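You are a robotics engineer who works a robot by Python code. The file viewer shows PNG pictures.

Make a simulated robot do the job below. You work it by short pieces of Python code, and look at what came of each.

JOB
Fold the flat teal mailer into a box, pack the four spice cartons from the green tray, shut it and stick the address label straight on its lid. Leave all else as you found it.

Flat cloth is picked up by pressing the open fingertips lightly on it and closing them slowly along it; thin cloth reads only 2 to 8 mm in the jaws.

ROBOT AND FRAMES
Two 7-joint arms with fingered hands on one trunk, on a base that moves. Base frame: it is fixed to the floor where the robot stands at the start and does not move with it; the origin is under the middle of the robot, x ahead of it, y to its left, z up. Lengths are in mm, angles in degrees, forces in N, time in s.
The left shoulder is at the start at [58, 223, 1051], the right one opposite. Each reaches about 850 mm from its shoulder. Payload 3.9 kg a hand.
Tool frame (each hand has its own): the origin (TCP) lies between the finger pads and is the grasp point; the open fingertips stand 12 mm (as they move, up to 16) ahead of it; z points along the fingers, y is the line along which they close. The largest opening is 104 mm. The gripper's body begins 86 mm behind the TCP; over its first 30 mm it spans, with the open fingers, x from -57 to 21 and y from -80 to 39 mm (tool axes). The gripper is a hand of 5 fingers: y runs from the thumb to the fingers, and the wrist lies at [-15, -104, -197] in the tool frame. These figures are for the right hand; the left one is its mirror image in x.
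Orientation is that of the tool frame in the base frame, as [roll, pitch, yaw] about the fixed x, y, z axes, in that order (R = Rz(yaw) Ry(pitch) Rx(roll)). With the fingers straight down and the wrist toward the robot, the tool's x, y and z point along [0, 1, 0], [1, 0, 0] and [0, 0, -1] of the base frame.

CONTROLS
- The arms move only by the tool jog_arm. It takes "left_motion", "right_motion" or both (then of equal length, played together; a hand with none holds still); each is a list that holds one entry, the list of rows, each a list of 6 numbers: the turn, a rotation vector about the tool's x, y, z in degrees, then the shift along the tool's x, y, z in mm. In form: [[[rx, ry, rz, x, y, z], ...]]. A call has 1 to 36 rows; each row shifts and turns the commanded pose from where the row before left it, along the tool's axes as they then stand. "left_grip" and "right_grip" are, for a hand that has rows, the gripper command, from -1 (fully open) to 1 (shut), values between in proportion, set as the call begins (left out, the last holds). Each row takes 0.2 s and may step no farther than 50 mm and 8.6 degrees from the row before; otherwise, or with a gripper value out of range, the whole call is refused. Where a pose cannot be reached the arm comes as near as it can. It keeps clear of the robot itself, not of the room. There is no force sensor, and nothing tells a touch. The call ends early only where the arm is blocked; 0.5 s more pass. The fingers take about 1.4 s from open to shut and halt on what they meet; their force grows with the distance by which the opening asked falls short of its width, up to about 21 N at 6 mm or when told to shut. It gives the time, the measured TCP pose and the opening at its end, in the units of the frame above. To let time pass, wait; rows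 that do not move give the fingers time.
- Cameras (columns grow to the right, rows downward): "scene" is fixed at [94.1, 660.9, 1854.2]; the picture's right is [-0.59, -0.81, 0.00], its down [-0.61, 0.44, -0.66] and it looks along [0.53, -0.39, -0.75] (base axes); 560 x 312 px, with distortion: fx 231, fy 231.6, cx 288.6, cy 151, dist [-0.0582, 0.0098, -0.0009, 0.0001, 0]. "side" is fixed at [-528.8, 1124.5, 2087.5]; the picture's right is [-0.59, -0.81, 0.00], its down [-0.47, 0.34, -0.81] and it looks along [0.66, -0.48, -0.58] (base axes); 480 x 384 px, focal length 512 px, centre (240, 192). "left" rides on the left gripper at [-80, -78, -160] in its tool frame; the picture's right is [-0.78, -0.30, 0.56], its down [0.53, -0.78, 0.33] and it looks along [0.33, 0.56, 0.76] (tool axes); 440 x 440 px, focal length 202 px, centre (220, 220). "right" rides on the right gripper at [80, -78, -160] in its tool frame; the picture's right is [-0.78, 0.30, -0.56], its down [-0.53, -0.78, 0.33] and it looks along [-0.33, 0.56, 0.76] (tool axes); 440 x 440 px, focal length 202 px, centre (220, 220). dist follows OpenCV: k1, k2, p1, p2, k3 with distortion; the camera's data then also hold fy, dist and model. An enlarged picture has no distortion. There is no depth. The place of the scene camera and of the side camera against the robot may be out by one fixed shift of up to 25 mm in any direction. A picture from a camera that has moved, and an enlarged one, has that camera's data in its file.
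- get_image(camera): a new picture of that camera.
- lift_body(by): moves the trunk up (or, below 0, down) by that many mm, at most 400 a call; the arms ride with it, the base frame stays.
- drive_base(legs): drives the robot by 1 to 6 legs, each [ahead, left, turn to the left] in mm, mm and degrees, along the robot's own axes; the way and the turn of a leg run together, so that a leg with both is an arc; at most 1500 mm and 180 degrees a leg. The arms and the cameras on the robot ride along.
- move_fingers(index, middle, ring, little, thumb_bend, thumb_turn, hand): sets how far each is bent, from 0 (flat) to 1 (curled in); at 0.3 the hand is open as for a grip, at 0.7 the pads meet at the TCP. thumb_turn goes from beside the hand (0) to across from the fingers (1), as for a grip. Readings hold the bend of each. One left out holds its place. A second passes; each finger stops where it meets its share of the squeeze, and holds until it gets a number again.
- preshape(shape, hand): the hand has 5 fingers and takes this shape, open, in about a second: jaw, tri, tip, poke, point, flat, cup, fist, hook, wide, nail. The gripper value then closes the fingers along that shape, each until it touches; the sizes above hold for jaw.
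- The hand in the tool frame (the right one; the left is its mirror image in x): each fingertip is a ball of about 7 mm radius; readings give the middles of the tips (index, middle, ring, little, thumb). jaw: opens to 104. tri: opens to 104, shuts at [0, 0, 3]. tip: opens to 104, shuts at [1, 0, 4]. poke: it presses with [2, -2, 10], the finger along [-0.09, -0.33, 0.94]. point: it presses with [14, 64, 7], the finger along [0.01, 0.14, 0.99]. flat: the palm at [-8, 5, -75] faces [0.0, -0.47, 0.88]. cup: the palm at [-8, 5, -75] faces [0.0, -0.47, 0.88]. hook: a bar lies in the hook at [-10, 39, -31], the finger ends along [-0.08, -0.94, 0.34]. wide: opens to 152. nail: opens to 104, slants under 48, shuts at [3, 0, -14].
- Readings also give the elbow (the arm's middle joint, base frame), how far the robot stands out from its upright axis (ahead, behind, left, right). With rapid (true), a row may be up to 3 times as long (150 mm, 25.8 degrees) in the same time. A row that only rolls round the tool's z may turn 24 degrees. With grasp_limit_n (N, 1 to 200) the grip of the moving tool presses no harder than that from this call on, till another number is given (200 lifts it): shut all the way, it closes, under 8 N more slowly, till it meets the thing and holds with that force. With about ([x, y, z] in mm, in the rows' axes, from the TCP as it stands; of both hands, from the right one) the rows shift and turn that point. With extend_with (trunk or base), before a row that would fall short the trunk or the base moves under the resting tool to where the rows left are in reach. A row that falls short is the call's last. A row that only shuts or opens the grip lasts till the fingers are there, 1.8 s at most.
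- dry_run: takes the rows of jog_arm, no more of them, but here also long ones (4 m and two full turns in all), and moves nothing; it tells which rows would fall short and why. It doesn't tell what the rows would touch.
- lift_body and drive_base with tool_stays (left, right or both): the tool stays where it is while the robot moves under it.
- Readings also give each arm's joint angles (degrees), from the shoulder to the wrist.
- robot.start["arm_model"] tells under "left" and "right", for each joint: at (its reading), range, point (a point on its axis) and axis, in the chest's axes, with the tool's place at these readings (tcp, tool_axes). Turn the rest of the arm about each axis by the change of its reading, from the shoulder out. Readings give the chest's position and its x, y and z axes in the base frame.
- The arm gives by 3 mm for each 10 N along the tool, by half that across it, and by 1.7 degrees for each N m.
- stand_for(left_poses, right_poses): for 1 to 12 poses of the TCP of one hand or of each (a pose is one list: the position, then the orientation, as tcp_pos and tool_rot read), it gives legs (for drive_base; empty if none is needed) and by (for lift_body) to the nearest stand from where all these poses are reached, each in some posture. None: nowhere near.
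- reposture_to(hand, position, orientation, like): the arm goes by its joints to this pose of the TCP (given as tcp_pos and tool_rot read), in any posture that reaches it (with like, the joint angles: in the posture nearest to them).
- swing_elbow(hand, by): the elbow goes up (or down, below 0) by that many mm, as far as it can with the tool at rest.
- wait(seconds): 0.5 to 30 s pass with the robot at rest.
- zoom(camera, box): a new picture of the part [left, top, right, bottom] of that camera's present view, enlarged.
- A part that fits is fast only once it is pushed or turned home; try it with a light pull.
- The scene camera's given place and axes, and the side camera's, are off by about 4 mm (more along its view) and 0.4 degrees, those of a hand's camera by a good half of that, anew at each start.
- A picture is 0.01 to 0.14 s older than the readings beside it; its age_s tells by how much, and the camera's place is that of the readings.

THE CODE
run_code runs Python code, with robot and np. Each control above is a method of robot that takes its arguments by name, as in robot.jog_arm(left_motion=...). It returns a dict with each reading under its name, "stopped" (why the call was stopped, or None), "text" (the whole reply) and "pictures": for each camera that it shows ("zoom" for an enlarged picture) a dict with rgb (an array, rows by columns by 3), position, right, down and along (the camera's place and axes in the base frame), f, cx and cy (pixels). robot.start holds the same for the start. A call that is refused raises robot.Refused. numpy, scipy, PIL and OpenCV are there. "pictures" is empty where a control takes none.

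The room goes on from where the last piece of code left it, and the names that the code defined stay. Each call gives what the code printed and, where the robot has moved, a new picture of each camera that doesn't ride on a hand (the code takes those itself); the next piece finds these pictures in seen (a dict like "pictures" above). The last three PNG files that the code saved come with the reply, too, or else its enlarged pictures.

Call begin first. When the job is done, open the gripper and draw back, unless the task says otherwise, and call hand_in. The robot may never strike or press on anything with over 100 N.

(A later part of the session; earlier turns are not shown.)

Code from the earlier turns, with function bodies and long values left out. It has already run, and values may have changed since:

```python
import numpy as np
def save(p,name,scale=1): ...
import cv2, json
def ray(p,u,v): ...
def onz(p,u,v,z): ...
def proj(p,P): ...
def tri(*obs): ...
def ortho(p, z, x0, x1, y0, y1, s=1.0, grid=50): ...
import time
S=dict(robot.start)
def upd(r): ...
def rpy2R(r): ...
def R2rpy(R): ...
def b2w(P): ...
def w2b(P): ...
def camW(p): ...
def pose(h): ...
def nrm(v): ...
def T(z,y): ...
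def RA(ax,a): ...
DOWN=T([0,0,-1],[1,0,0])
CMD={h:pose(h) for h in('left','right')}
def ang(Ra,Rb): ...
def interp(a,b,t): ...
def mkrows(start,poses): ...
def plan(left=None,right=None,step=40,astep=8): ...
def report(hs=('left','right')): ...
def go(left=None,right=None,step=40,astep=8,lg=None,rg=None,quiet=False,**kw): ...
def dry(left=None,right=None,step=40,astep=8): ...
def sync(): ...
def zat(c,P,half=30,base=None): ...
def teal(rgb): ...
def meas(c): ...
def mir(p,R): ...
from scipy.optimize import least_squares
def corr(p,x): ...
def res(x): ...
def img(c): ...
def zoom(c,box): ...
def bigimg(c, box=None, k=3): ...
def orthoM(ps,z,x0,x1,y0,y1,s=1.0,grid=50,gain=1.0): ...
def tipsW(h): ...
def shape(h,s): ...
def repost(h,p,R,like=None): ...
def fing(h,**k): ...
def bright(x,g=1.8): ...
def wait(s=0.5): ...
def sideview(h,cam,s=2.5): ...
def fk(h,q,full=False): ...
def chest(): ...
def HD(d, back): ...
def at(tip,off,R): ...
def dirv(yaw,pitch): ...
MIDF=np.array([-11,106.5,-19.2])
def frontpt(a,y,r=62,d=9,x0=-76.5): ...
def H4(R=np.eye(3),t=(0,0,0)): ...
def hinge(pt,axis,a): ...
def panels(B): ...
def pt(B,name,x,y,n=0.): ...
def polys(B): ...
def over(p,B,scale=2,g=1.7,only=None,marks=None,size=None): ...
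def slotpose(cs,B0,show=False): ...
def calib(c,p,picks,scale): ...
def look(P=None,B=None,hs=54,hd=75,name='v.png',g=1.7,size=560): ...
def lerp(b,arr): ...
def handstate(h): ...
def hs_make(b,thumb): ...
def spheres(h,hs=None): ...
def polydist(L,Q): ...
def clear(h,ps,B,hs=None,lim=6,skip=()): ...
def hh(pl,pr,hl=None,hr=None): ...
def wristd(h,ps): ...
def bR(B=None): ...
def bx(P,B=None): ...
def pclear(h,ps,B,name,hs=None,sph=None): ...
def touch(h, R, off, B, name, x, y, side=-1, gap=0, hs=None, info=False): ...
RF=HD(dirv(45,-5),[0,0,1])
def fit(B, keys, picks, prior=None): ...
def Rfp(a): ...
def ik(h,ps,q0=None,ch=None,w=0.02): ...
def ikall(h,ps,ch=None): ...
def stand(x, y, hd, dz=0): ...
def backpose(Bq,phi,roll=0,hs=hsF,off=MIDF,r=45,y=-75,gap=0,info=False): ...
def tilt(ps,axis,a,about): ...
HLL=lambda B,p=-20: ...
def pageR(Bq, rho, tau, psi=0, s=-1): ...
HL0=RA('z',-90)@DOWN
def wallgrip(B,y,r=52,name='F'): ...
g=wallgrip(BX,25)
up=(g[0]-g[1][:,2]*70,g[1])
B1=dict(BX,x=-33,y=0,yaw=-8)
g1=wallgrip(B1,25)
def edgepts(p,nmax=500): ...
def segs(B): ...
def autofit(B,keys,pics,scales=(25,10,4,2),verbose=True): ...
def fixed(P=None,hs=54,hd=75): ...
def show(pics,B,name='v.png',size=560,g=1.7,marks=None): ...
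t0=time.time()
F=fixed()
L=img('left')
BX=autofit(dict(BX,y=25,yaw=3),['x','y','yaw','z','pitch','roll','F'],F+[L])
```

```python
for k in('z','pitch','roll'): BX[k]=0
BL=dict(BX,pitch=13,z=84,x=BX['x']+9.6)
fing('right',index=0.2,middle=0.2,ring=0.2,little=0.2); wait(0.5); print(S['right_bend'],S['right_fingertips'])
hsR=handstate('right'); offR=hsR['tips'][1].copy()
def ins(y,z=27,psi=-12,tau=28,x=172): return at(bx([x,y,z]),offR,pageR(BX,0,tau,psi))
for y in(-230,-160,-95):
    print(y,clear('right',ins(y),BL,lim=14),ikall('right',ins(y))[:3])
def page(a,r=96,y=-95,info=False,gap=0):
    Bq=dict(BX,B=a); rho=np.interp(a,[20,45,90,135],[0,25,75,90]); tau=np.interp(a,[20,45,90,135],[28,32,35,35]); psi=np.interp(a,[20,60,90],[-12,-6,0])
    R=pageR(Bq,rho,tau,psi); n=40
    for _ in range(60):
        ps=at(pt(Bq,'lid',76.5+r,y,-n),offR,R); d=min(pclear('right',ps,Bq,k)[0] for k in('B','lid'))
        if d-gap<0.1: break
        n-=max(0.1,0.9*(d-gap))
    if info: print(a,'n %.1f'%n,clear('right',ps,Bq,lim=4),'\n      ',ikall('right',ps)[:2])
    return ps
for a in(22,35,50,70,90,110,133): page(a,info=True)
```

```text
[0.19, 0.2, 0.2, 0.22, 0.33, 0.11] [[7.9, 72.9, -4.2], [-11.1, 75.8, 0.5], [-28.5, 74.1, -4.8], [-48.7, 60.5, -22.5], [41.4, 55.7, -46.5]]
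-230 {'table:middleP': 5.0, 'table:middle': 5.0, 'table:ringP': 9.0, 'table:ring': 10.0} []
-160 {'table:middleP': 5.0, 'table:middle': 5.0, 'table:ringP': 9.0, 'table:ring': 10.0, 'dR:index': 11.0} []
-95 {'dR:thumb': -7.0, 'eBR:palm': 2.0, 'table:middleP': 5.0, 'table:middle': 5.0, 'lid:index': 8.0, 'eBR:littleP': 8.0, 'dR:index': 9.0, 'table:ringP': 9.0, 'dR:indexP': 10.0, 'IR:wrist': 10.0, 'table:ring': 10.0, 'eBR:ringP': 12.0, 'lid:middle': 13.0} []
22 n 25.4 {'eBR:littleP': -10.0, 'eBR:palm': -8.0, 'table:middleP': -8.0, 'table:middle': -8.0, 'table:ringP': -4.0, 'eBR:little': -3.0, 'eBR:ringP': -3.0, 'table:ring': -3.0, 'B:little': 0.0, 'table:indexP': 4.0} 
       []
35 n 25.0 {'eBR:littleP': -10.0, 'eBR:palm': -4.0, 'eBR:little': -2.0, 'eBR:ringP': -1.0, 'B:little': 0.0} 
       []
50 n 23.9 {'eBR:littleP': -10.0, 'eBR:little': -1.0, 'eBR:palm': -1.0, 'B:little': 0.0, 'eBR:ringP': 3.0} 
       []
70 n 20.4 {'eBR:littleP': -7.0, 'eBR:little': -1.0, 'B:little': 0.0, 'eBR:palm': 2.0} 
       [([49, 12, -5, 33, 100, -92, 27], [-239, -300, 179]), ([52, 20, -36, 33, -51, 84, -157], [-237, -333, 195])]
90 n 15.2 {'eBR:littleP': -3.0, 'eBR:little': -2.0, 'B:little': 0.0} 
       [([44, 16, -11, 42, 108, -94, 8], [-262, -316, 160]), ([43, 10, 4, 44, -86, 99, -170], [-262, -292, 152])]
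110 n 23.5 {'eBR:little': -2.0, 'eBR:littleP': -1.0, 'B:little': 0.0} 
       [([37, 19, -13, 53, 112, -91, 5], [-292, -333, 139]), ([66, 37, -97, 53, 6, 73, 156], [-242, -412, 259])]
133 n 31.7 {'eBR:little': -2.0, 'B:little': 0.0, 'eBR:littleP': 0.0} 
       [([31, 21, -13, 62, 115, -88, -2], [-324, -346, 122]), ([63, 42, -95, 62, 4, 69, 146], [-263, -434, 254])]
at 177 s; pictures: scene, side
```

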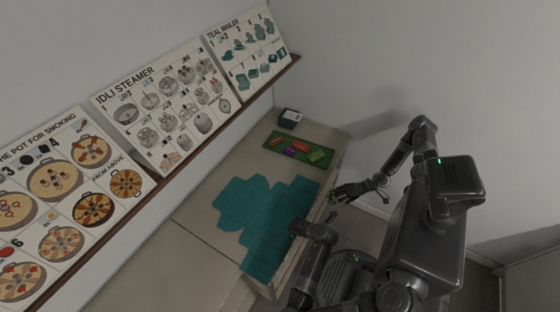

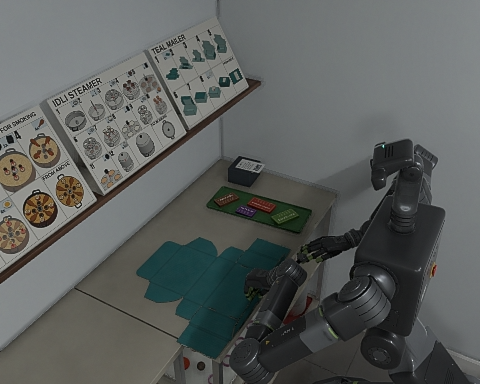

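```python
hsP=hs_make([0.2,0.22,0.15,0.0],[41.4,55.7,-46.5]); offP=hsP['tips'][1]
def ins(y,z=27,psi=-12,tau=26,x=170): return at(bx([x,y,z]),offP,pageR(BX,0,tau,psi))
def page(a,r=94,y=-95,info=False,gap=0,ch=None,B=None):
    Bq=dict(B or BX,B=a); rho=np.interp(a,[10,20,45,90,135],[0,10,40,85,105]); tau=np.interp(a,[20,45,90,135],[26,30,33,33]); psi=np.interp(a,[20,60,90,135],[-12,-4,0,4])
    R=pageR(Bq,rho,tau,psi); n=40; sph=spheres('right',hsP)
    for _ in range(60):
        ps=at(pt(Bq,'lid',76.5+r,y,-n),offP,R); d=min(pclear('right',ps,Bq,k,sph=sph)[0] for k in('B','lid'))
        if d-gap<0.1: break
        n-=max(0.1,0.9*(d-gap))
    if info: print(a,'n %.1f'%n,clear('right',ps,Bq,hsP,lim=4),'\n      ',ikall('right',ps,ch)[:2])
    return ps
ch=stand(-465,-20,8,-80)
for y in(-230,-160,-95):
    print(y,clear('right',ins(y),BL,hsP,lim=10),ikall('right',ins(y),ch)[:3])
for a in(22,35,50,70,90,110,133): page(a,info=True,ch=ch)
print(ikall('left',(bx([15,0,10]),bR()@HL0),ch)[:1],ikall('left',wallgrip(BL,25),ch)[:2],ikall('left',wallgrip(BX,25),ch)[:2])
```

```text
-230 {'table:little': 0.0, 'table:middleP': 4.0, 'table:ringP': 5.0, 'table:middle': 5.0, 'table:ring': 6.0} [([40, 38, -3, 60, 112, -88, 96], [-206, -413, 86]), ([49, 54, -41, 60, -36, 74, -95], [-206, -468, 150]), ([93, 57, -125, 60, -161, -70, 57], [-160, -472, 266])]
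-160 {'table:little': 0.0, 'table:middleP': 4.0, 'table:ringP': 5.0, 'table:middle': 5.0, 'table:ring': 6.0} [([38, 34, -7, 70, 111, -79, 102], [-210, -395, 68]), ([47, 50, -40, 70, -40, 64, -90], [-203, -455, 134]), ([96, 54, -127, 70, -157, -59, 54], [-147, -459, 274])]
-95 {'dR:thumb': -8.0, 'eBR:palm': 0.0, 'table:little': 0.0, 'table:middleP': 4.0, 'table:ringP': 5.0, 'table:middle': 5.0, 'table:ring': 6.0, 'eBR:littleP': 8.0, 'IR:wrist': 9.0} [([38, 31, -12, 75, 108, -71, 106], [-207, -375, 58]), ([48, 46, -42, 75, -45, 56, -85], [-193, -435, 120]), ([98, 49, -128, 75, -151, -50, 50], [-128, -438, 279])]
22 n 8.3 {'eBR:ringP': -10.0, 'eBR:littleP': -9.0, 'dR:thumb': -8.0, 'eBR:little': -6.0, 'table:little': -6.0, 'eBR:palm': -4.0, 'dR:indexP': -2.0, 'eBR:middleP': -1.0, 'lid:middle': 0.0, 'dR:index': 1.0, 'dR:middle': 3.0} 
       [([35, 31, -10, 80, 106, -69, 95], [-221, -377, 49]), ([43, 45, -36, 80, -50, 54, -94], [-209, -437, 107])]
35 n 8.3 {'eBR:ringP': -10.0, 'eBR:littleP': -9.0, 'dR:thumb': -9.0, 'eBR:palm': -4.0, 'eBR:little': -3.0, 'dR:indexP': -2.0, 'lid:middle': 0.0, 'dR:index': 1.0, 'dR:middle': 3.0, 'table:little': 3.0, 'lid:index': 4.0, 'eBR:middleP': 4.0} 
       [([32, 30, -7, 83, 108, -70, 80], [-231, -376, 42]), ([37, 43, -27, 83, -53, 57, -107], [-222, -432, 89])]
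50 n 8.3 {'eBR:littleP': -10.0, 'dR:thumb': -9.0, 'eBR:ringP': -4.0, 'eBR:palm': -1.0, 'dR:indexP': -1.0, 'lid:middle': 0.0, 'eBR:little': 1.0, 'dR:index': 3.0, 'lid:index': 4.0, 'dR:middle': 4.0} 
       [([30, 29, -5, 86, 110, -73, 63], [-240, -376, 37]), ([33, 40, -19, 86, -56, 63, -123], [-235, -421, 70])]
70 n 8.3 {'eBR:littleP': -9.0, 'dR:thumb': -9.0, 'lid:middle': 0.0, 'eBR:palm': 1.0, 'eBR:ringP': 2.0, 'dR:indexP': 2.0} 
       [([27, 30, -2, 89, 113, -75, 43], [-254, -380, 31]), ([28, 36, -10, 89, -59, 69, -140], [-253, -408, 50])]
90 n 8.3 {'dR:thumb': -6.0, 'eBR:littleP': -4.0, 'lid:middle': 0.0, 'eBR:palm': 2.0} 
       [([23, 30, -1, 92, 117, -78, 22], [-271, -385, 26]), ([23, 32, -3, 92, -62, 77, -159], [-271, -391, 30])]
110 n 8.3 {'eBR:littleP': -7.0, 'lid:middle': 0.0, 'eBR:palm': 2.0, 'eBR:little': 3.0} 
       [([18, 31, 0, 96, 119, -78, 12], [-295, -392, 21]), ([18, 29, 2, 96, -63, 80, -167], [-295, -385, 17])]
133 n 8.3 {'eBR:littleP': -10.0, 'eBR:little': -5.0, 'B:ring': 0.0, 'lid:middle': 0.0, 'lid:ring': 2.0, 'eBR:ringP': 2.0, 'eBR:palm': 2.0, 'B:little': 3.0, 'eBR:ring': 4.0} 
       [([13, 31, 1, 98, 121, -79, -2], [-320, -397, 17]), ([59, 68, -83, 98, 2, 55, 131], [-234, -512, 206])]
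[([71, 23, -69, 93, 86, -69, -35], [-187, 354, 161])] [([114, 22, -90, 127, 73, -90, 99], [-166, 351, 378]), ([121, 21, -97, 127, -104, 83, -79], [-177, 347, 414])] [([84, 19, -93, 138, 31, -109, 102], [-158, 337, 213]), ([112, 12, -115, 138, -136, 90, -53], [-141, 300, 365])]
at 177 s; pictures: none, as the robot has not moved
```

```python
go(left=CMD['left'],lg=-0.2); wait(0.5)
p,R=CMD['left']; go(left=[(p+[-8,0,70],R),([-110,120,230],DOWN)],right=[at([-150,-200,260],MIDF,RF)])
def robotW(): 
    x,y,h=S['robot x, y, heading']; p=b2w([x,y,0]); return np.array([p[0],p[1],h-24.58])
def drive_to(x,y,hd):
    c=robotW(); d=RA('z',-c[2])@np.array([x-c[0],y-c[1],0]); legs=[]
    if np.hypot(d[0],d[1])>3: legs.append([float(d[0]),float(d[1]),0])
    if abs(hd-c[2])>0.7: legs.append([0,0,float(hd-c[2])])
    upd(robot.drive_base(legs=legs)); sync(); print('robot',robotW())
drive_to(-475,-20,5)
upd(robot.lift_body(by=-70)); sync(); print(chest()[0])
fing('right',index=0.2,middle=0.22,ring=0.15,little=0.05,thumb_bend=0.3,thumb_turn=0)
p,R=ins(-195,z=170)
print(ikall('right',(p,R)))
repost('right',p,R,[48,50,-40,70,-40,65,-90])
print(S['right_bend'],S['right_fingertips'],b2w(S['right_elbow']))
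F=fixed(); BX=autofit(BX,['x','y','yaw'],F); show(F,BX)
```

```text
left at [-112.4   36.3   55.1] err [ 0.  -0.1  1.6] ang 0.2 w 63.7 J [50, 31, -77, 126, 10, -90, 74]
left at [-111.4  120.4  230.5] err [-1.4  0.4  0.5] ang 0.3 w 63.9 J [76, 41, -61, 134, 54, -107, 77]
right at [-211.7 -247.4  183.4] err [ 0.9 -0.3 -1.1] ang 0.2 w 41.4 J [48, 110, -80, 143, 48, 13, 20]
robot [-476.1  -20.     5. ]
[-469.8  -18.7  311.3]
[([54, 39, -15, 68, 115, -83, 114], [-195, -425, 146]), ([65, 52, -46, 68, -40, 70, -77], [-206, -472, 205]), ([112, 53, -130, 68, -162, -64, 71], [-188, -474, 349])]
right at [ 147.8 -211.9  235.7] err [-0.6  0.1  1. ] ang 0.4 w 146.4 J [69, 55, -56, 70, -32, 67, -80]
[0.19, 0.22, 0.15, 0.0, 0.29, 0.01] [[7.9, 72.9, -4.2], [-10.2, 71.6, 1.0], [-30.4, 80.5, -9.0], [-54.2, 75.1, -35.5], [108.3, -27.1, -79.9]] [-205.7 -480.4  226. ]
{'x': -31.6, 'y': 12.1, 'yaw': 1.1} median 0.71 inl 0.98
at 189 s; pictures: scene, side, v.png
```

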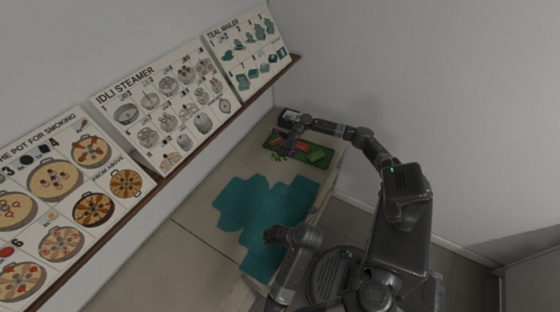

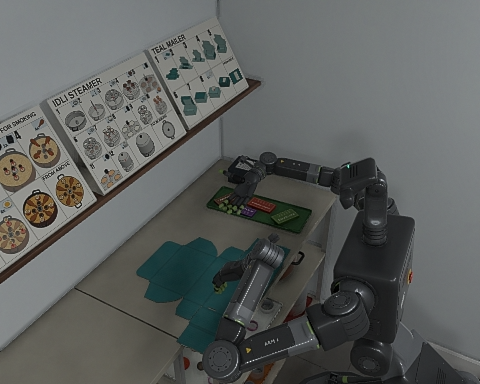

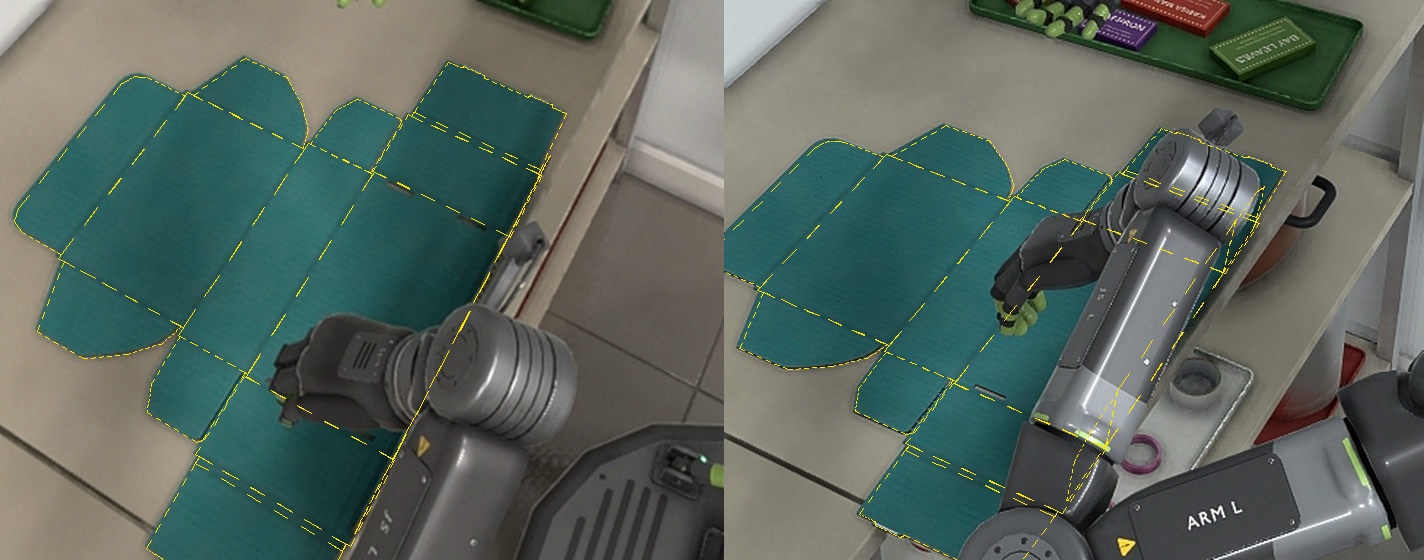

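```python
p,R=ins(-195,z=190)
repost('right',p,R,[65,52,-46,70,140,-70,100]); print(b2w(S['right_elbow']))
hsP=handstate('right'); offP=hsP['tips'][1].copy()
def page(a,r=94,y=-100,info=False,gap=0,ch=None,B=None):
    Bq=dict(B or BX,B=a); rho=np.interp(a,[10,20,45,90,135],[0,8,38,85,105]); tau=np.interp(a,[20,45,90,135],[26,33,36,36]); psi=np.interp(a,[20,60,90,135],[-12,-3,3,8])
    R=pageR(Bq,rho,tau,psi); n=40; sph=spheres('right',hsP)
    for _ in range(60):
        ps=at(pt(Bq,'lid',76.5+r,y,-n),offP,R); d=min(pclear('right',ps,Bq,k,sph=sph)[0] for k in('B','lid'))
        if d-gap<0.1: break
        n-=max(0.1,0.9*(d-gap))
    if info: print(a,'n %.1f'%n,clear('right',ps,Bq,hsP,lim=3),'wrist',ps[0]+ps[1]@[-15,-104,-197])
    return ps
pth=[page(a,info=True) for a in(24,35,50,70,85,110,133)]
print(dry(right=[ins(-195,z=29),ins(-100,z=29)]+pth,step=50))
BL=dict(BX,pitch=13,z=84,x=BX['x']+9.6)
g=wallgrip(BX,25); print(dry(left=[(g[0]-g[1][:,2]*70,g[1]),g,wallgrip(BL,25)]))
print(hh((bx([15,10,13]),bR()@HL0),pth[4]),clear('left',(bx([15,10,13]),bR()@HL0),dict(BX,B=88,lid=10),lim=15,skip=['base']))
```

```text
right at [ 146.6 -213.9  255.7] err [-0.3 -0.8  1. ] ang 0.2 w 146.4 J [69, 55, -51, 71, 144, -68, 105]
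[-210.2 -481.5  224.2]
24 n 8.3 {'eBR:ringP': -10.0, 'eBR:littleP': -9.0, 'eBR:little': -6.0, 'table:little': -3.0, 'eBR:palm': -2.0, 'lid:middle': 0.0, 'eBR:middleP': 2.0, 'dR:indexP': 2.0, 'dR:middle': 2.0} wrist [  72.5 -333.7   96. ]
35 n 8.3 {'eBR:littleP': -9.0, 'eBR:ringP': -7.0, 'eBR:little': -2.0, 'eBR:palm': -2.0, 'lid:middle': 0.0, 'dR:middle': 2.0, 'dR:indexP': 3.0} wrist [  67.6 -338.5   93.9]
50 n 8.3 {'eBR:littleP': -9.0, 'lid:middle': 0.0, 'eBR:ringP': 1.0, 'eBR:palm': 2.0, 'dR:middle': 3.0} wrist [  65.3 -344.2   93. ]
70 n 8.3 {'eBR:littleP': -1.0, 'lid:middle': 0.0} wrist [  56.5 -348.4   97. ]
85 n 8.3 {'lid:middle': 0.0} wrist [  49.9 -350.5   95. ]
110 n 8.3 {'lid:middle': 0.0} wrist [  26.4 -351.5   86.6]
133 n 8.3 {'eBR:littleP': -3.0, 'lid:middle': 0.0, 'eBR:little': 1.0, 'B:ring': 2.0} wrist [   6.  -351.4   65.5]
every row is in reach
right fingertips at the last pose, as now bent (base frame): [[552.0, 297.0, 875.0], [551.0, 301.0, 856.0], [567.0, 307.0, 840.0], [594.0, 296.0, 820.0], [569.0, 163.0, 963.0]]
every row is in reach
left fingertips at the last pose, as now bent (base frame): [[462.0, 390.0, 926.0], [454.0, 406.0, 926.0], [449.0, 421.0, 930.0], [445.0, 436.0, 942.0], [389.0, 362.0, 934.0]]
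(71, 'littleP', 'middle') {'dL:wrist': -21.0, 'lid:wrist': -20.0, 'tuck:wrist': -17.0, 'lid:palm': 2.0, 'table:index': 2.0, 'table:thumb': 2.0, 'table:middle': 2.0, 'table:ring': 6.0, 'lid:littleP': 8.0, 'B:little': 11.0, 'B:littleP': 11.0}
at 194 s; pictures: scene, side
```

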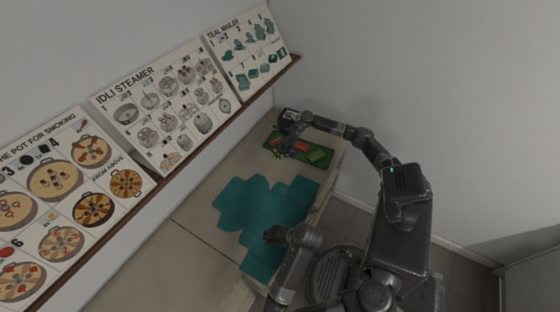

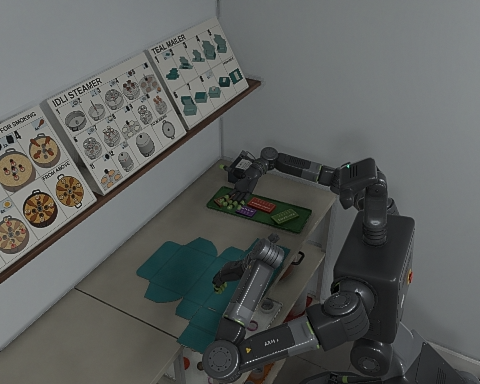

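```python
g=wallgrip(BX,25,r=50)
go(left=(g[0]-g[1][:,2]*70,g[1]),lg=-0.2); go(left=g,step=20)
go(left=g,lg=1,grasp_limit_n=14); wait(0.5)
def lifted(a): return dict(BX,pitch=a,z=373*np.sin(np.radians(a)),x=BX['x']+373*(1-np.cos(np.radians(a))))
go(left=[wallgrip(lifted(a),25,r=50) for a in(3,6,9,12,15)],step=10)
go(right=[ins(-215,z=100),ins(-215,z=32)],step=20)
F=fixed((40,-50,50)); Rr=img('right')
BL=autofit(lifted(15),['x','y','yaw','z','pitch','roll','B','lid','tuck'],F); show(F,BL); show([Rr],BL,'a.png',800)
print(clear('right',ins(-100,z=30),BL,lim=12))
```

```text
left at [-125.4   37.6  117.8] err [ 0.   2.3 -3. ] ang 0.1 w 63.9 J [85, 21, -83, 142, 40, -116, 102]
left at [-115.5   36.3   49.8] err [ 0.1  0.8 -1.7] ang 0.2 w 63.9 J [85, 22, -99, 138, 30, -105, 107]
left at [-115.7   36.1   49.2] err [-0.1  0.6 -2.3] ang 0.3 w 0.0 J [85, 22, -99, 138, 30, -105, 107]
left at [-86.5  38.2 168.5] err [0.8 2.4 0.5] ang 0.5 w 0.0 J [100, 25, -79, 125, 69, -100, 92]
right at [ 145.7 -233.3   95.4] err [-0.7 -0.1 -0.5] ang 0.1 w 146.4 J [54, 47, -46, 55, 142, -74, 84]
{'x': -21.6, 'y': 13.2, 'yaw': 4.8, 'z': 89.7, 'pitch': 16.2, 'roll': 0.9, 'B': 1.5, 'lid': 2.3, 'tuck': -1.0} median 0.53 inl 0.93
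{'IR:wrist': -1.0, 'IR:palm': 2.0, 'table:little': 4.0, 'table:middleP': 6.0, 'table:middle': 7.0, 'eBR:palm': 8.0, 'table:ringP': 8.0, 'table:ring': 8.0, 'lid:middle': 9.0, 'dR:index': 9.0, 'dR:middle': 9.0, 'eBR:littleP': 10.0, 'eBR:middleP': 11.0, 'B:middle': 12.0, 'eBR:ringP': 12.0}
at 206 s; pictures: scene, side, v.png, a.png
```

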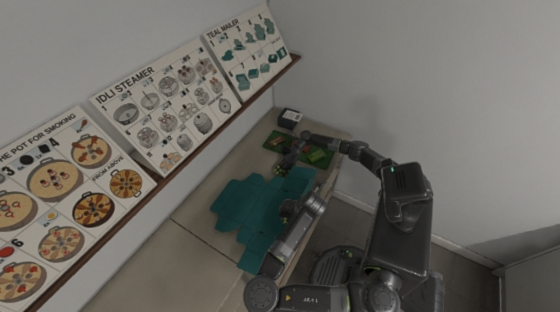

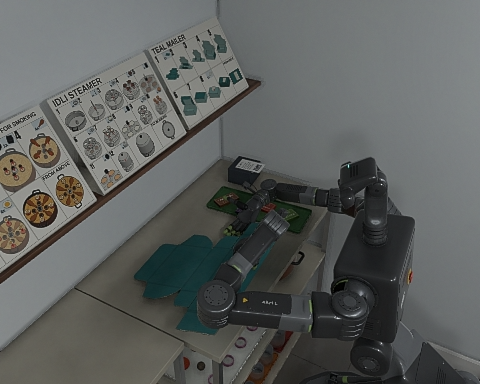

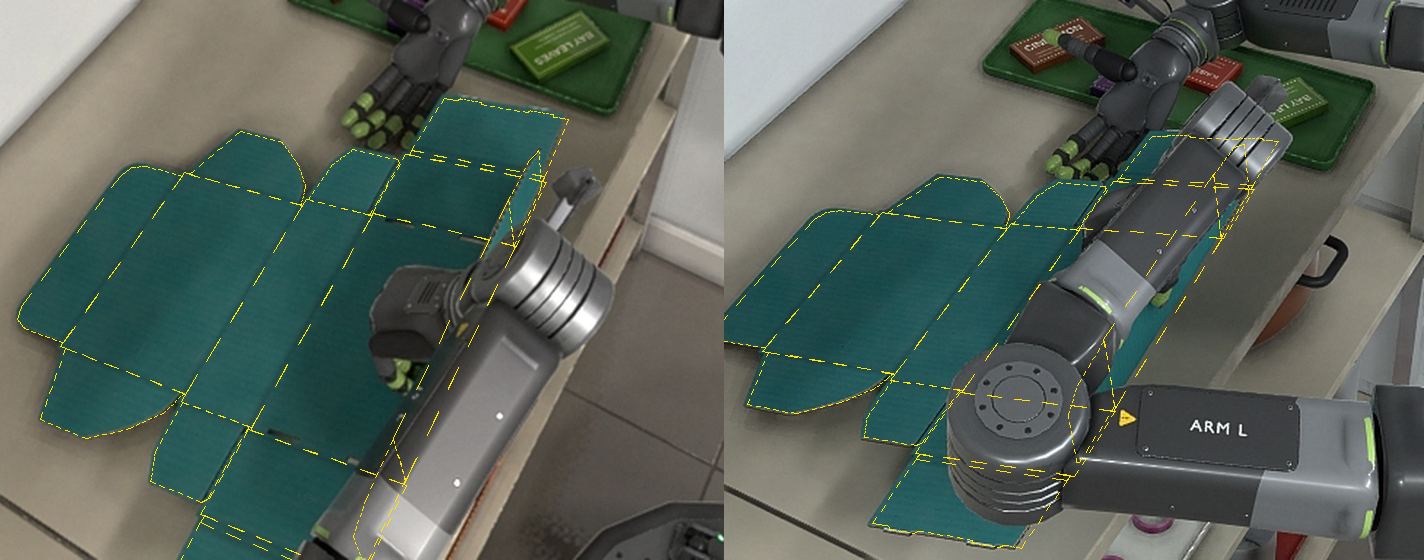

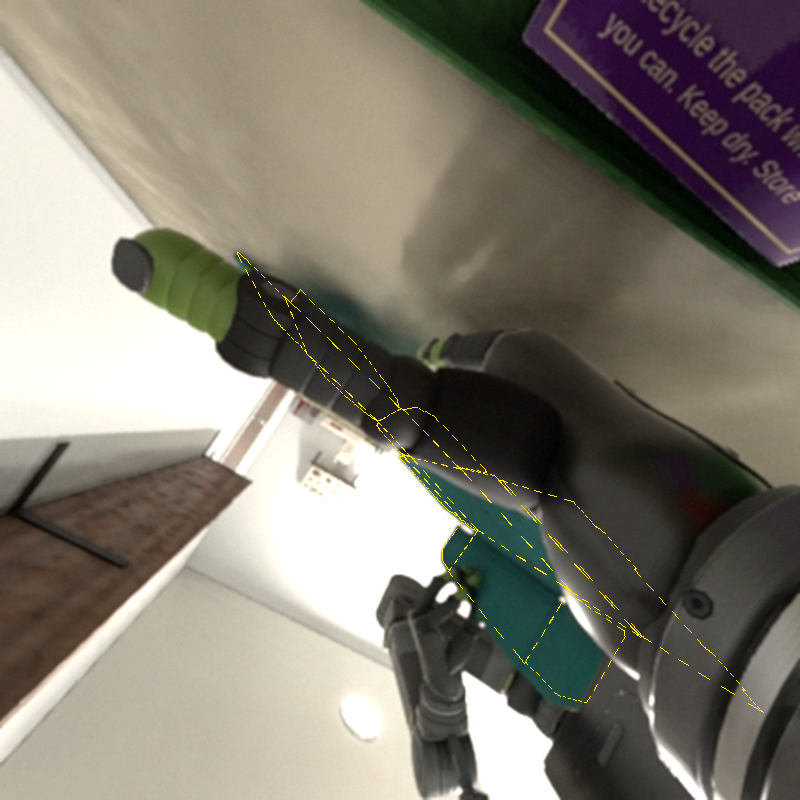

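```python
BX.update(x=-33.5,y=12,yaw=4.8)
def ins(y,z=27,psi=-4,tau=26,x=170): return at(bx([x,y,z]),offP,pageR(BX,0,tau,psi))
print(clear('right',ins(-100,z=29),BL,lim=10), dry(right=[ins(-200,z=31),ins(-100,z=30)]))
go(right=[ins(-200,z=31),ins(-100,z=30)],step=15)
p,R=CMD['left']; g=wallgrip(dict(BX,yaw=1.1,x=-31.6),25,r=50)
go(left=[(g[0]+[5,0,50],RA('y',8)@g[1]),(g[0]+[0,0,2],RA('y',3)@g[1])],step=10)
F=fixed((40,-50,50)); Rr=img('right')
BL=autofit(dict(BX,pitch=-5,z=7,B=10),['x','y','yaw','z','pitch','roll','B','lid','tuck'],F); show(F,BL)
```

```text
{'eBR:palm': 3.0, 'table:little': 3.0, 'eBR:littleP': 5.0, 'table:middleP': 5.0, 'dR:indexP': 6.0, 'table:middle': 6.0, 'eBR:ringP': 7.0, 'table:ringP': 7.0, 'table:ring': 7.0, 'dR:index': 8.0, 'lid:index': 9.0, 'lid:middle': 9.0} every row is in reach
right fingertips at the last pose, as now bent (base frame): [[705.0, 382.0, 806.0], [686.0, 378.0, 809.0], [671.0, 365.0, 798.0], [660.0, 331.0, 791.0], [844.0, 323.0, 864.0]]
right at [ 153.9 -106.    95.7] err [-1.  -0.4  1.8] ang 0.2 w 146.4 J [62, 31, -51, 46, 137, -78, 84]
left at [-117.2   36.9   53.8] err [-1.6  1.5  0.3] ang 0.3 w 0.0 J [90, 22, -99, 137, 37, -102, 109]
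{'x': -38.7, 'y': 14.5, 'yaw': 5.3, 'z': 19.3, 'pitch': -3.4, 'roll': -0.3, 'B': 6.2, 'lid': -4.4, 'tuck': 1.5} median 0.48 inl 0.94
at 212 s; pictures: scene, side, v.png
```

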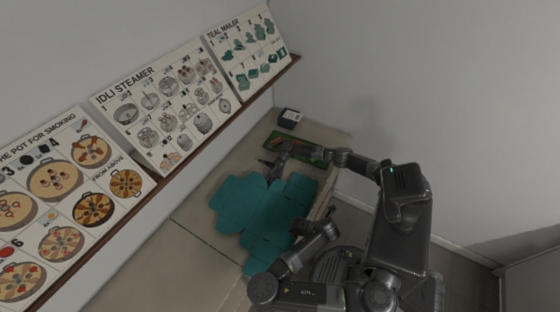

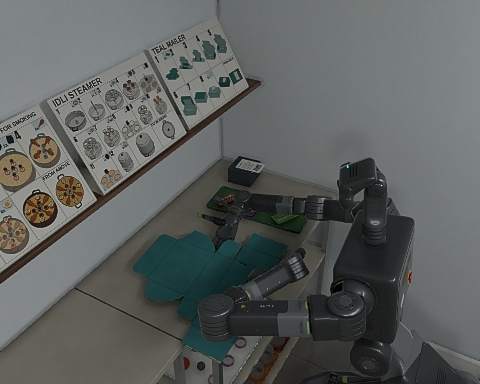

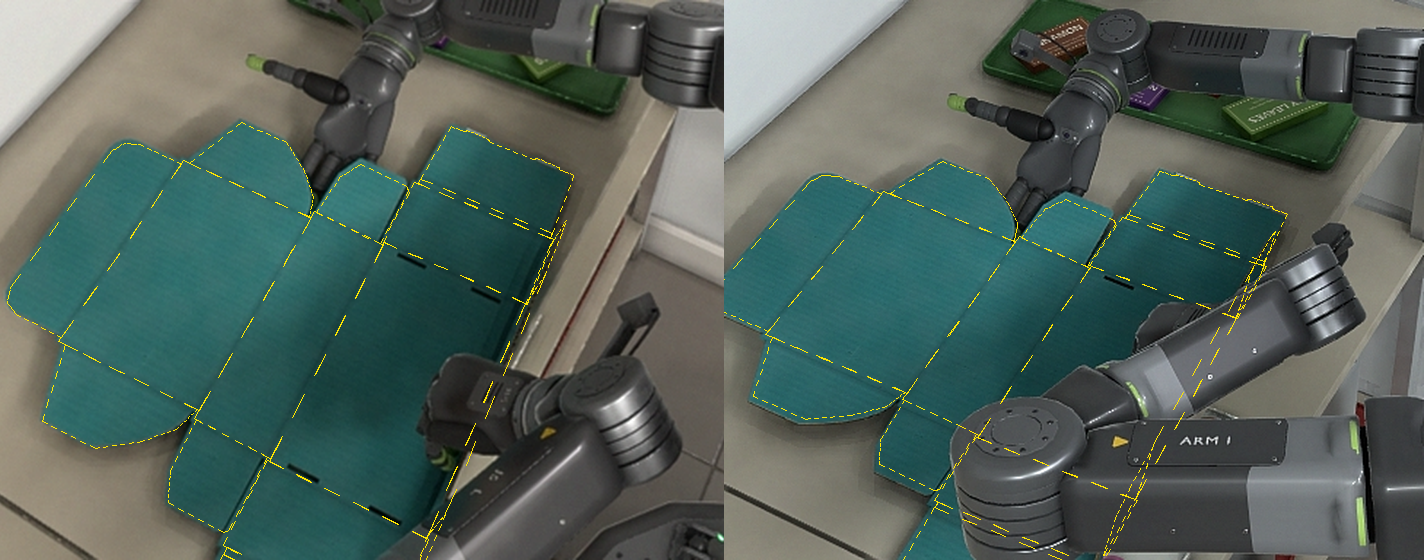

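```python
p,R=CMD['left']; go(left=(p+[2,0,-13],R),step=6)
go(left=CMD['left'],lg=-0.3); wait(0.5)
p,R=CMD['left']; go(left=[(p+[-3,0,80],R)],step=25)
go(left=[([-50,40,170],RA('z',-45)@DOWN),(bx([5,10,150]),bR()@HL0)],lg=-1)
F=fixed((40,-50,50)); L=img('left')
BL=autofit(dict(BL,z=10,pitch=-7),['x','y','yaw','z','pitch','roll','B','lid','tuck'],F+[L]); show(F,BL); show([L],BL,'a.png',800)
```

```text
left at [-114.8   35.9   48.2] err [-1.2  0.5  7.7] ang 0.6 w 0.0 J [89, 23, -100, 136, 35, -101, 108]
left at [-114.8   36.9   41.1] err [-1.2  1.6  0.6] ang 0.3 w 66.8 J [88, 22, -101, 136, 34, -101, 109]
left at [-116.8   39.2  118.9] err [-0.2  3.8 -1.6] ang 0.2 w 66.8 J [99, 23, -92, 139, 51, -103, 108]
left at [-29.2  23.2 148.6] err [ 0.1  0.8 -1.4] ang 0.8 w 96.9 J [95, 32, -80, 101, 105, -64, -24]
{'x': -38.9, 'y': 19.7, 'yaw': 4.3, 'z': 15.2, 'pitch': -1.8, 'roll': -3.6, 'B': 2.8, 'lid': -0.9, 'tuck': -1.0} median 0.87 inl 0.83
at 221 s; pictures: scene, side, v.png, a.png
```

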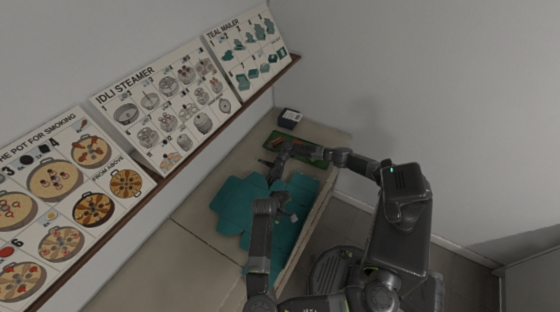

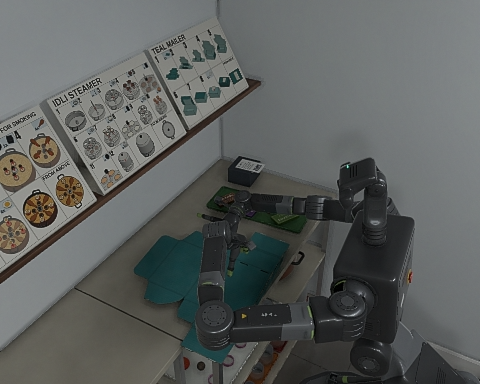

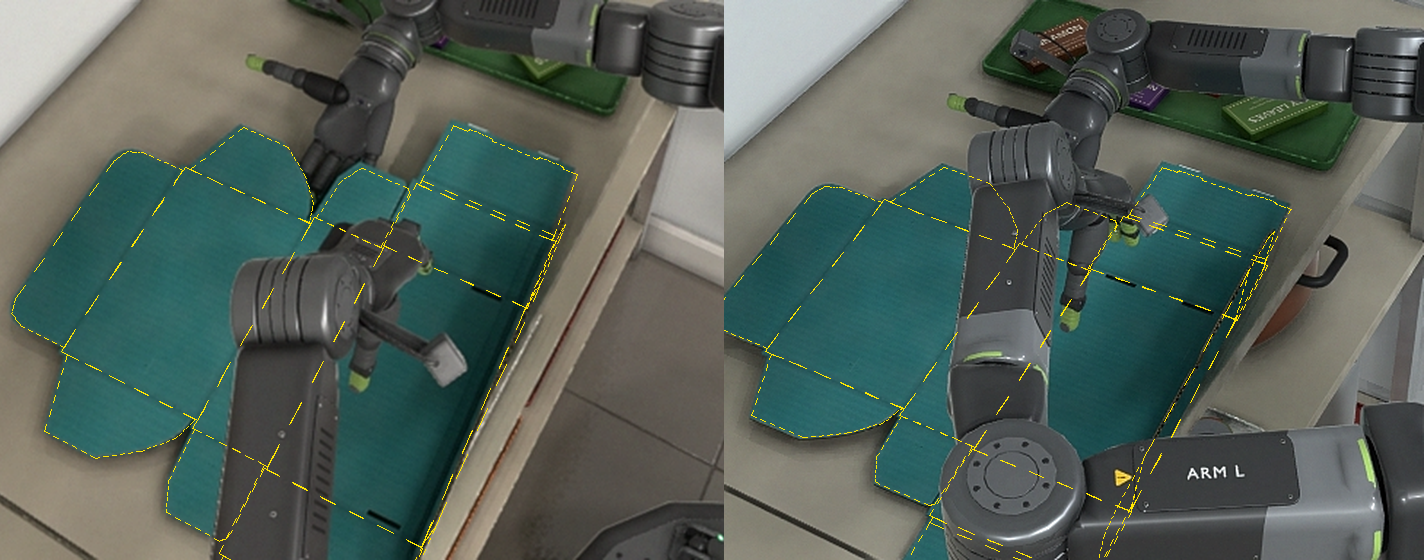

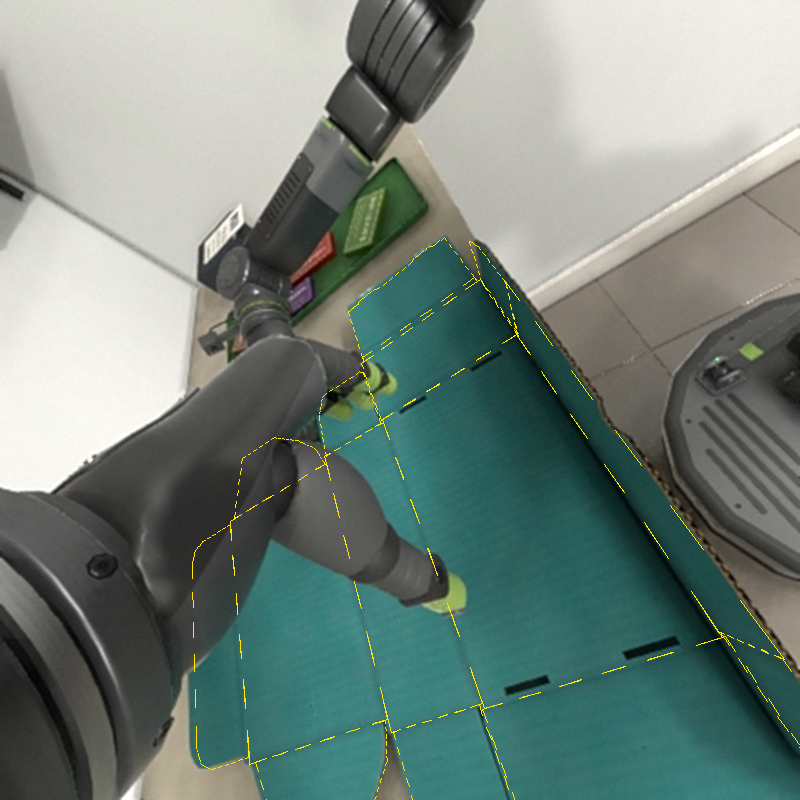

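```python
BX.update(x=-38.5,y=19,yaw=4.3)
hp=[8,0]
go(left=(bx([*hp,45]),bR()@HL0),step=30)
go(left=(bx([*hp,7.5]),bR()@HL0),step=8)
F=fixed((0,0,50)); BL=autofit(dict(BX,B=20),['x','y','yaw','B','lid'],F); 
BX.update({k:BL[k] for k in('x','y','yaw')})
go(right=[page(a) for a in(26,35,45)],step=12); report(['left'])
F=fixed((0,0,80)); BL=autofit(dict(BX,B=45),['x','y','yaw','B','lid','dR','eBR'],F); show(F,BL)
```

```text
left at [-30.4  19.6  42.5] err [ 0.1 -0.  -2.5] ang 0.3 w 96.9 J [85, 32, -86, 100, 96, -56, -28]
left at [-29.9  19.3  12.7] err [ 0.6 -0.3  5.2] ang 1.3 w 95.4 J [82, 32, -88, 98, 95, -52, -31]
{'x': -35.7, 'y': 19.1, 'yaw': 4.4, 'B': 22.9, 'lid': -1.6} median 0.97 inl 0.83
right at [  91.2 -109.   114.7] err [ 0.7 -1.  -1. ] ang 0.4 w 145.8 J [48, 37, -40, 67, 138, -67, 51]
left at [-30.3  19.2  13.1] err [ 0.2 -0.4  5.6] ang 1.5 w 101.7 J [82, 32, -88, 98, 95, -52, -31]
{'x': -35.9, 'y': 19.1, 'yaw': 4.0, 'B': 48.6, 'lid': -5.8, 'dR': -2.1, 'eBR': 7.9} median 0.73 inl 0.87
at 228 s; pictures: scene, side, v.png
```

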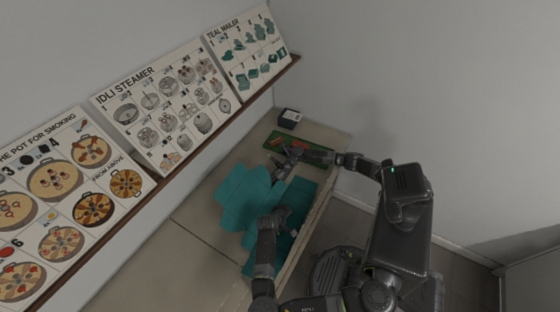

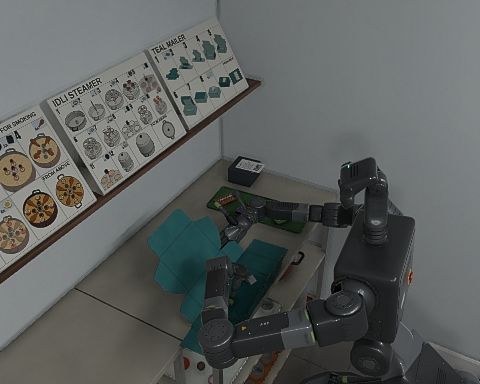

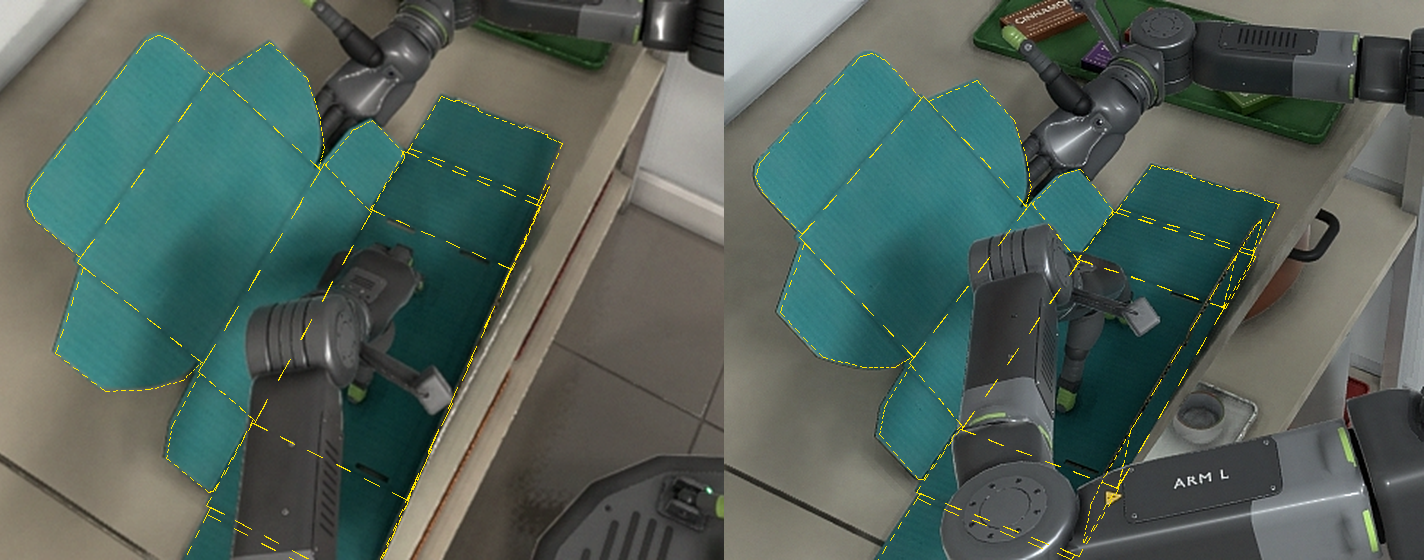

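```python
BX.update({k:BL[k] for k in('x','y','yaw')})
print(clear('left',pose('left'),dict(BX,B=86,lid=0),lim=15,skip=['base']))
go(right=[page(a) for a in(55,65,75,84)],step=12); report(['left'])
F=fixed((0,0,100)); BL=autofit(dict(BX,B=84),['x','y','yaw','B','lid','dR','eBR'],F); show(F,BL,'a.png')
go(right=[page(a) for a in(72,60,50,42)],step=12)
F=fixed((0,0,100)); BL=autofit(dict(BX,B=48,lid=-4),['x','y','yaw','B','lid','dR','eBR'],F); show(F,BL)
```

```text
{'table:thumb': 2.0, 'table:middle': 3.0, 'table:index': 5.0, 'table:ring': 9.0}
right at [  15.7 -121.3  117. ] err [0.2 0.6 1.1] ang 0.4 w 146.9 J [41, 37, -30, 73, 135, -78, 14]
left at [-30.4  19.1  12.7] err [ 0.1 -0.5  5.2] ang 1.2 w 97.0 J [82, 32, -88, 98, 95, -52, -31]
{'x': -36.0, 'y': 19.0, 'yaw': 3.7, 'B': 84.9, 'lid': -0.9, 'dR': 0.5, 'eBR': 5.2} median 0.96 inl 0.75
right at [  95.3 -107.5  115.7] err [0.2 0.1 1.7] ang 0.3 w 146.9 J [47, 38, -39, 69, 136, -66, 56]
{'x': -36.0, 'y': 18.7, 'yaw': 3.7, 'B': 54.7, 'lid': -5.7, 'dR': -0.9, 'eBR': 6.1} median 0.75 inl 0.86
at 236 s; pictures: scene, side, a.png, v.png
```

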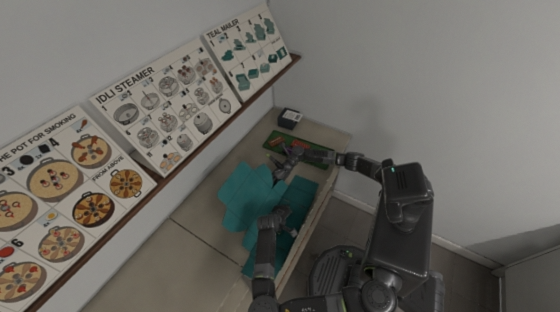

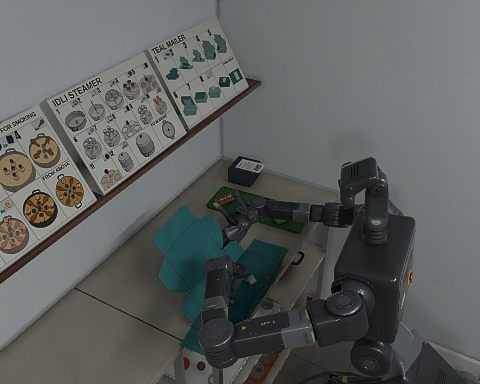

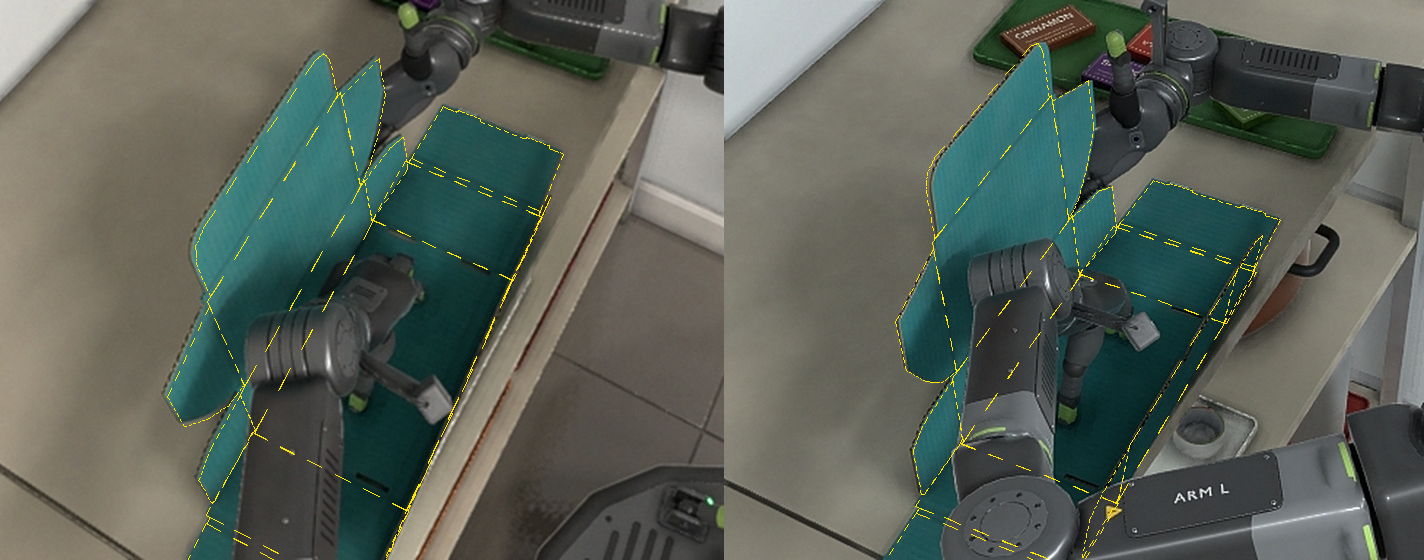

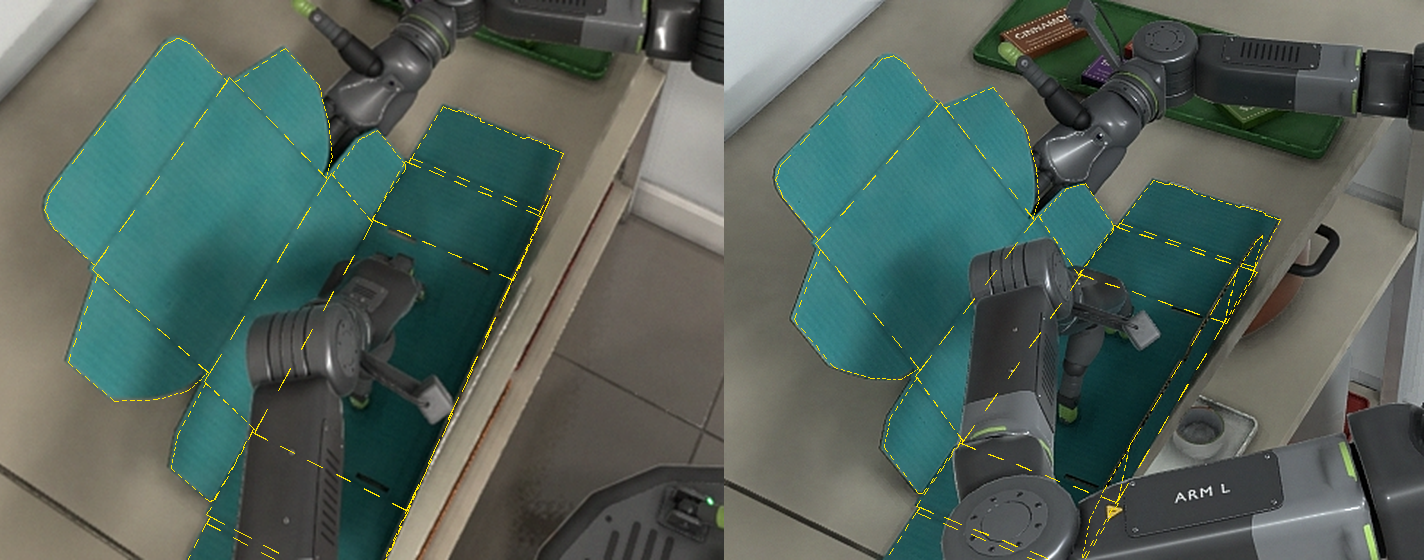

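```python
BX.update(x=-36,y=18.8,yaw=3.7,B=54.7,lid=-5)
hsJ=hs_make(0.38,[0,-48,2.5])
for x in(-25,-10,5):
    ps=(bx([x,213,13]),bR()@HL0)
    for b in(110,122,132): print(x,b,clear('left',ps,dict(BX,B=b,lid=7),hsJ,lim=14,skip=['base','SL','IL','mL']))
print(ikall('left',ps)[:2])
go(left=[(bx([0,0,70]),bR()@HL0),(bx([-5,60,140]),bR()@HL0),(bx([-12,213,120]),bR()@HL0)],lg=-0.6)
print(S['left_fingertips'])
```

```text
-25 110 {'table:index': 2.0, 'table:middle': 2.0, 'table:thumb': 3.0, 'table:ring': 6.0}
-25 122 {'table:index': 2.0, 'table:middle': 2.0, 'table:thumb': 3.0, 'table:ring': 6.0, 'dL:palm': 9.0, 'eBL:little': 12.0, 'eBL:littleP': 12.0, 'dL:ringP': 12.0}
-25 132 {'dL:middleP': 1.0, 'dL:palm': 2.0, 'table:index': 2.0, 'table:middle': 2.0, 'eBL:little': 3.0, 'dL:indexP': 3.0, 'table:thumb': 3.0, 'eBL:littleP': 6.0, 'table:ring': 6.0, 'dL:ringP': 9.0}
-10 110 {'table:index': 2.0, 'table:middle': 2.0, 'table:thumb': 3.0, 'table:ring': 6.0, 'eBL:littleP': 10.0, 'eBL:little': 11.0}
-10 122 {'eBL:little': -2.0, 'eBL:littleP': -2.0, 'table:index': 2.0, 'table:middle': 2.0, 'table:thumb': 3.0, 'table:ring': 6.0, 'dL:palm': 7.0, 'dL:middleP': 10.0, 'eBL:ringP': 11.0, 'eBL:ring': 13.0}
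-10 132 {'eBL:little': -8.0, 'eBL:ringP': 0.0, 'eBL:littleP': 0.0, 'eBL:ring': 1.0, 'table:index': 2.0, 'table:middle': 2.0, 'dL:indexP': 3.0, 'dL:palm': 3.0, 'table:thumb': 3.0, 'dL:middleP': 5.0, 'table:ring': 6.0, 'dL:middle': 14.0}
5 110 {'eBL:little': -4.0, 'eBL:littleP': -4.0, 'table:index': 2.0, 'table:middle': 2.0, 'table:thumb': 3.0, 'table:ring': 6.0, 'eBL:ringP': 10.0, 'eBL:ring': 14.0}
5 122 {'eBL:little': -8.0, 'eBL:ringP': -4.0, 'eBL:littleP': -2.0, 'eBL:ring': -0.0, 'table:index': 2.0, 'table:middle': 2.0, 'table:thumb': 3.0, 'table:ring': 6.0, 'dL:palm': 9.0, 'eBL:middleP': 11.0, 'dL:middleP': 12.0, 'dL:indexP': 12.0}
5 132 {'eBL:ringP': -8.0, 'eBL:ring': -8.0, 'eBL:little': -7.0, 'eBL:middleP': 2.0, 'eBL:middle': 2.0, 'table:index': 2.0, 'table:middle': 2.0, 'table:thumb': 3.0, 'table:ring': 6.0, 'eBL:littleP': 10.0, 'dL:indexP': 10.0, 'dL:palm': 11.0, 'dL:middleP': 12.0, 'dL:middle': 14.0}
[([58, 54, -54, 97, 100, -75, -58], [-305, 475, 190]), ([76, 58, -80, 98, -69, 63, 118], [-296, 489, 246])]
left at [-62.7 231.6 118.5] err [-1.   1.  -1.5] ang 0.4 w 82.8 J [87, 62, -76, 105, 116, -72, -52]
[[-5.4, 47.6, 4.4], [11.2, 49.3, 4.3], [26.7, 49.0, 0.2], [41.7, 48.5, -14.8], [-0.1, -48.8, 2.9]]
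at 241 s; pictures: scene, side
```

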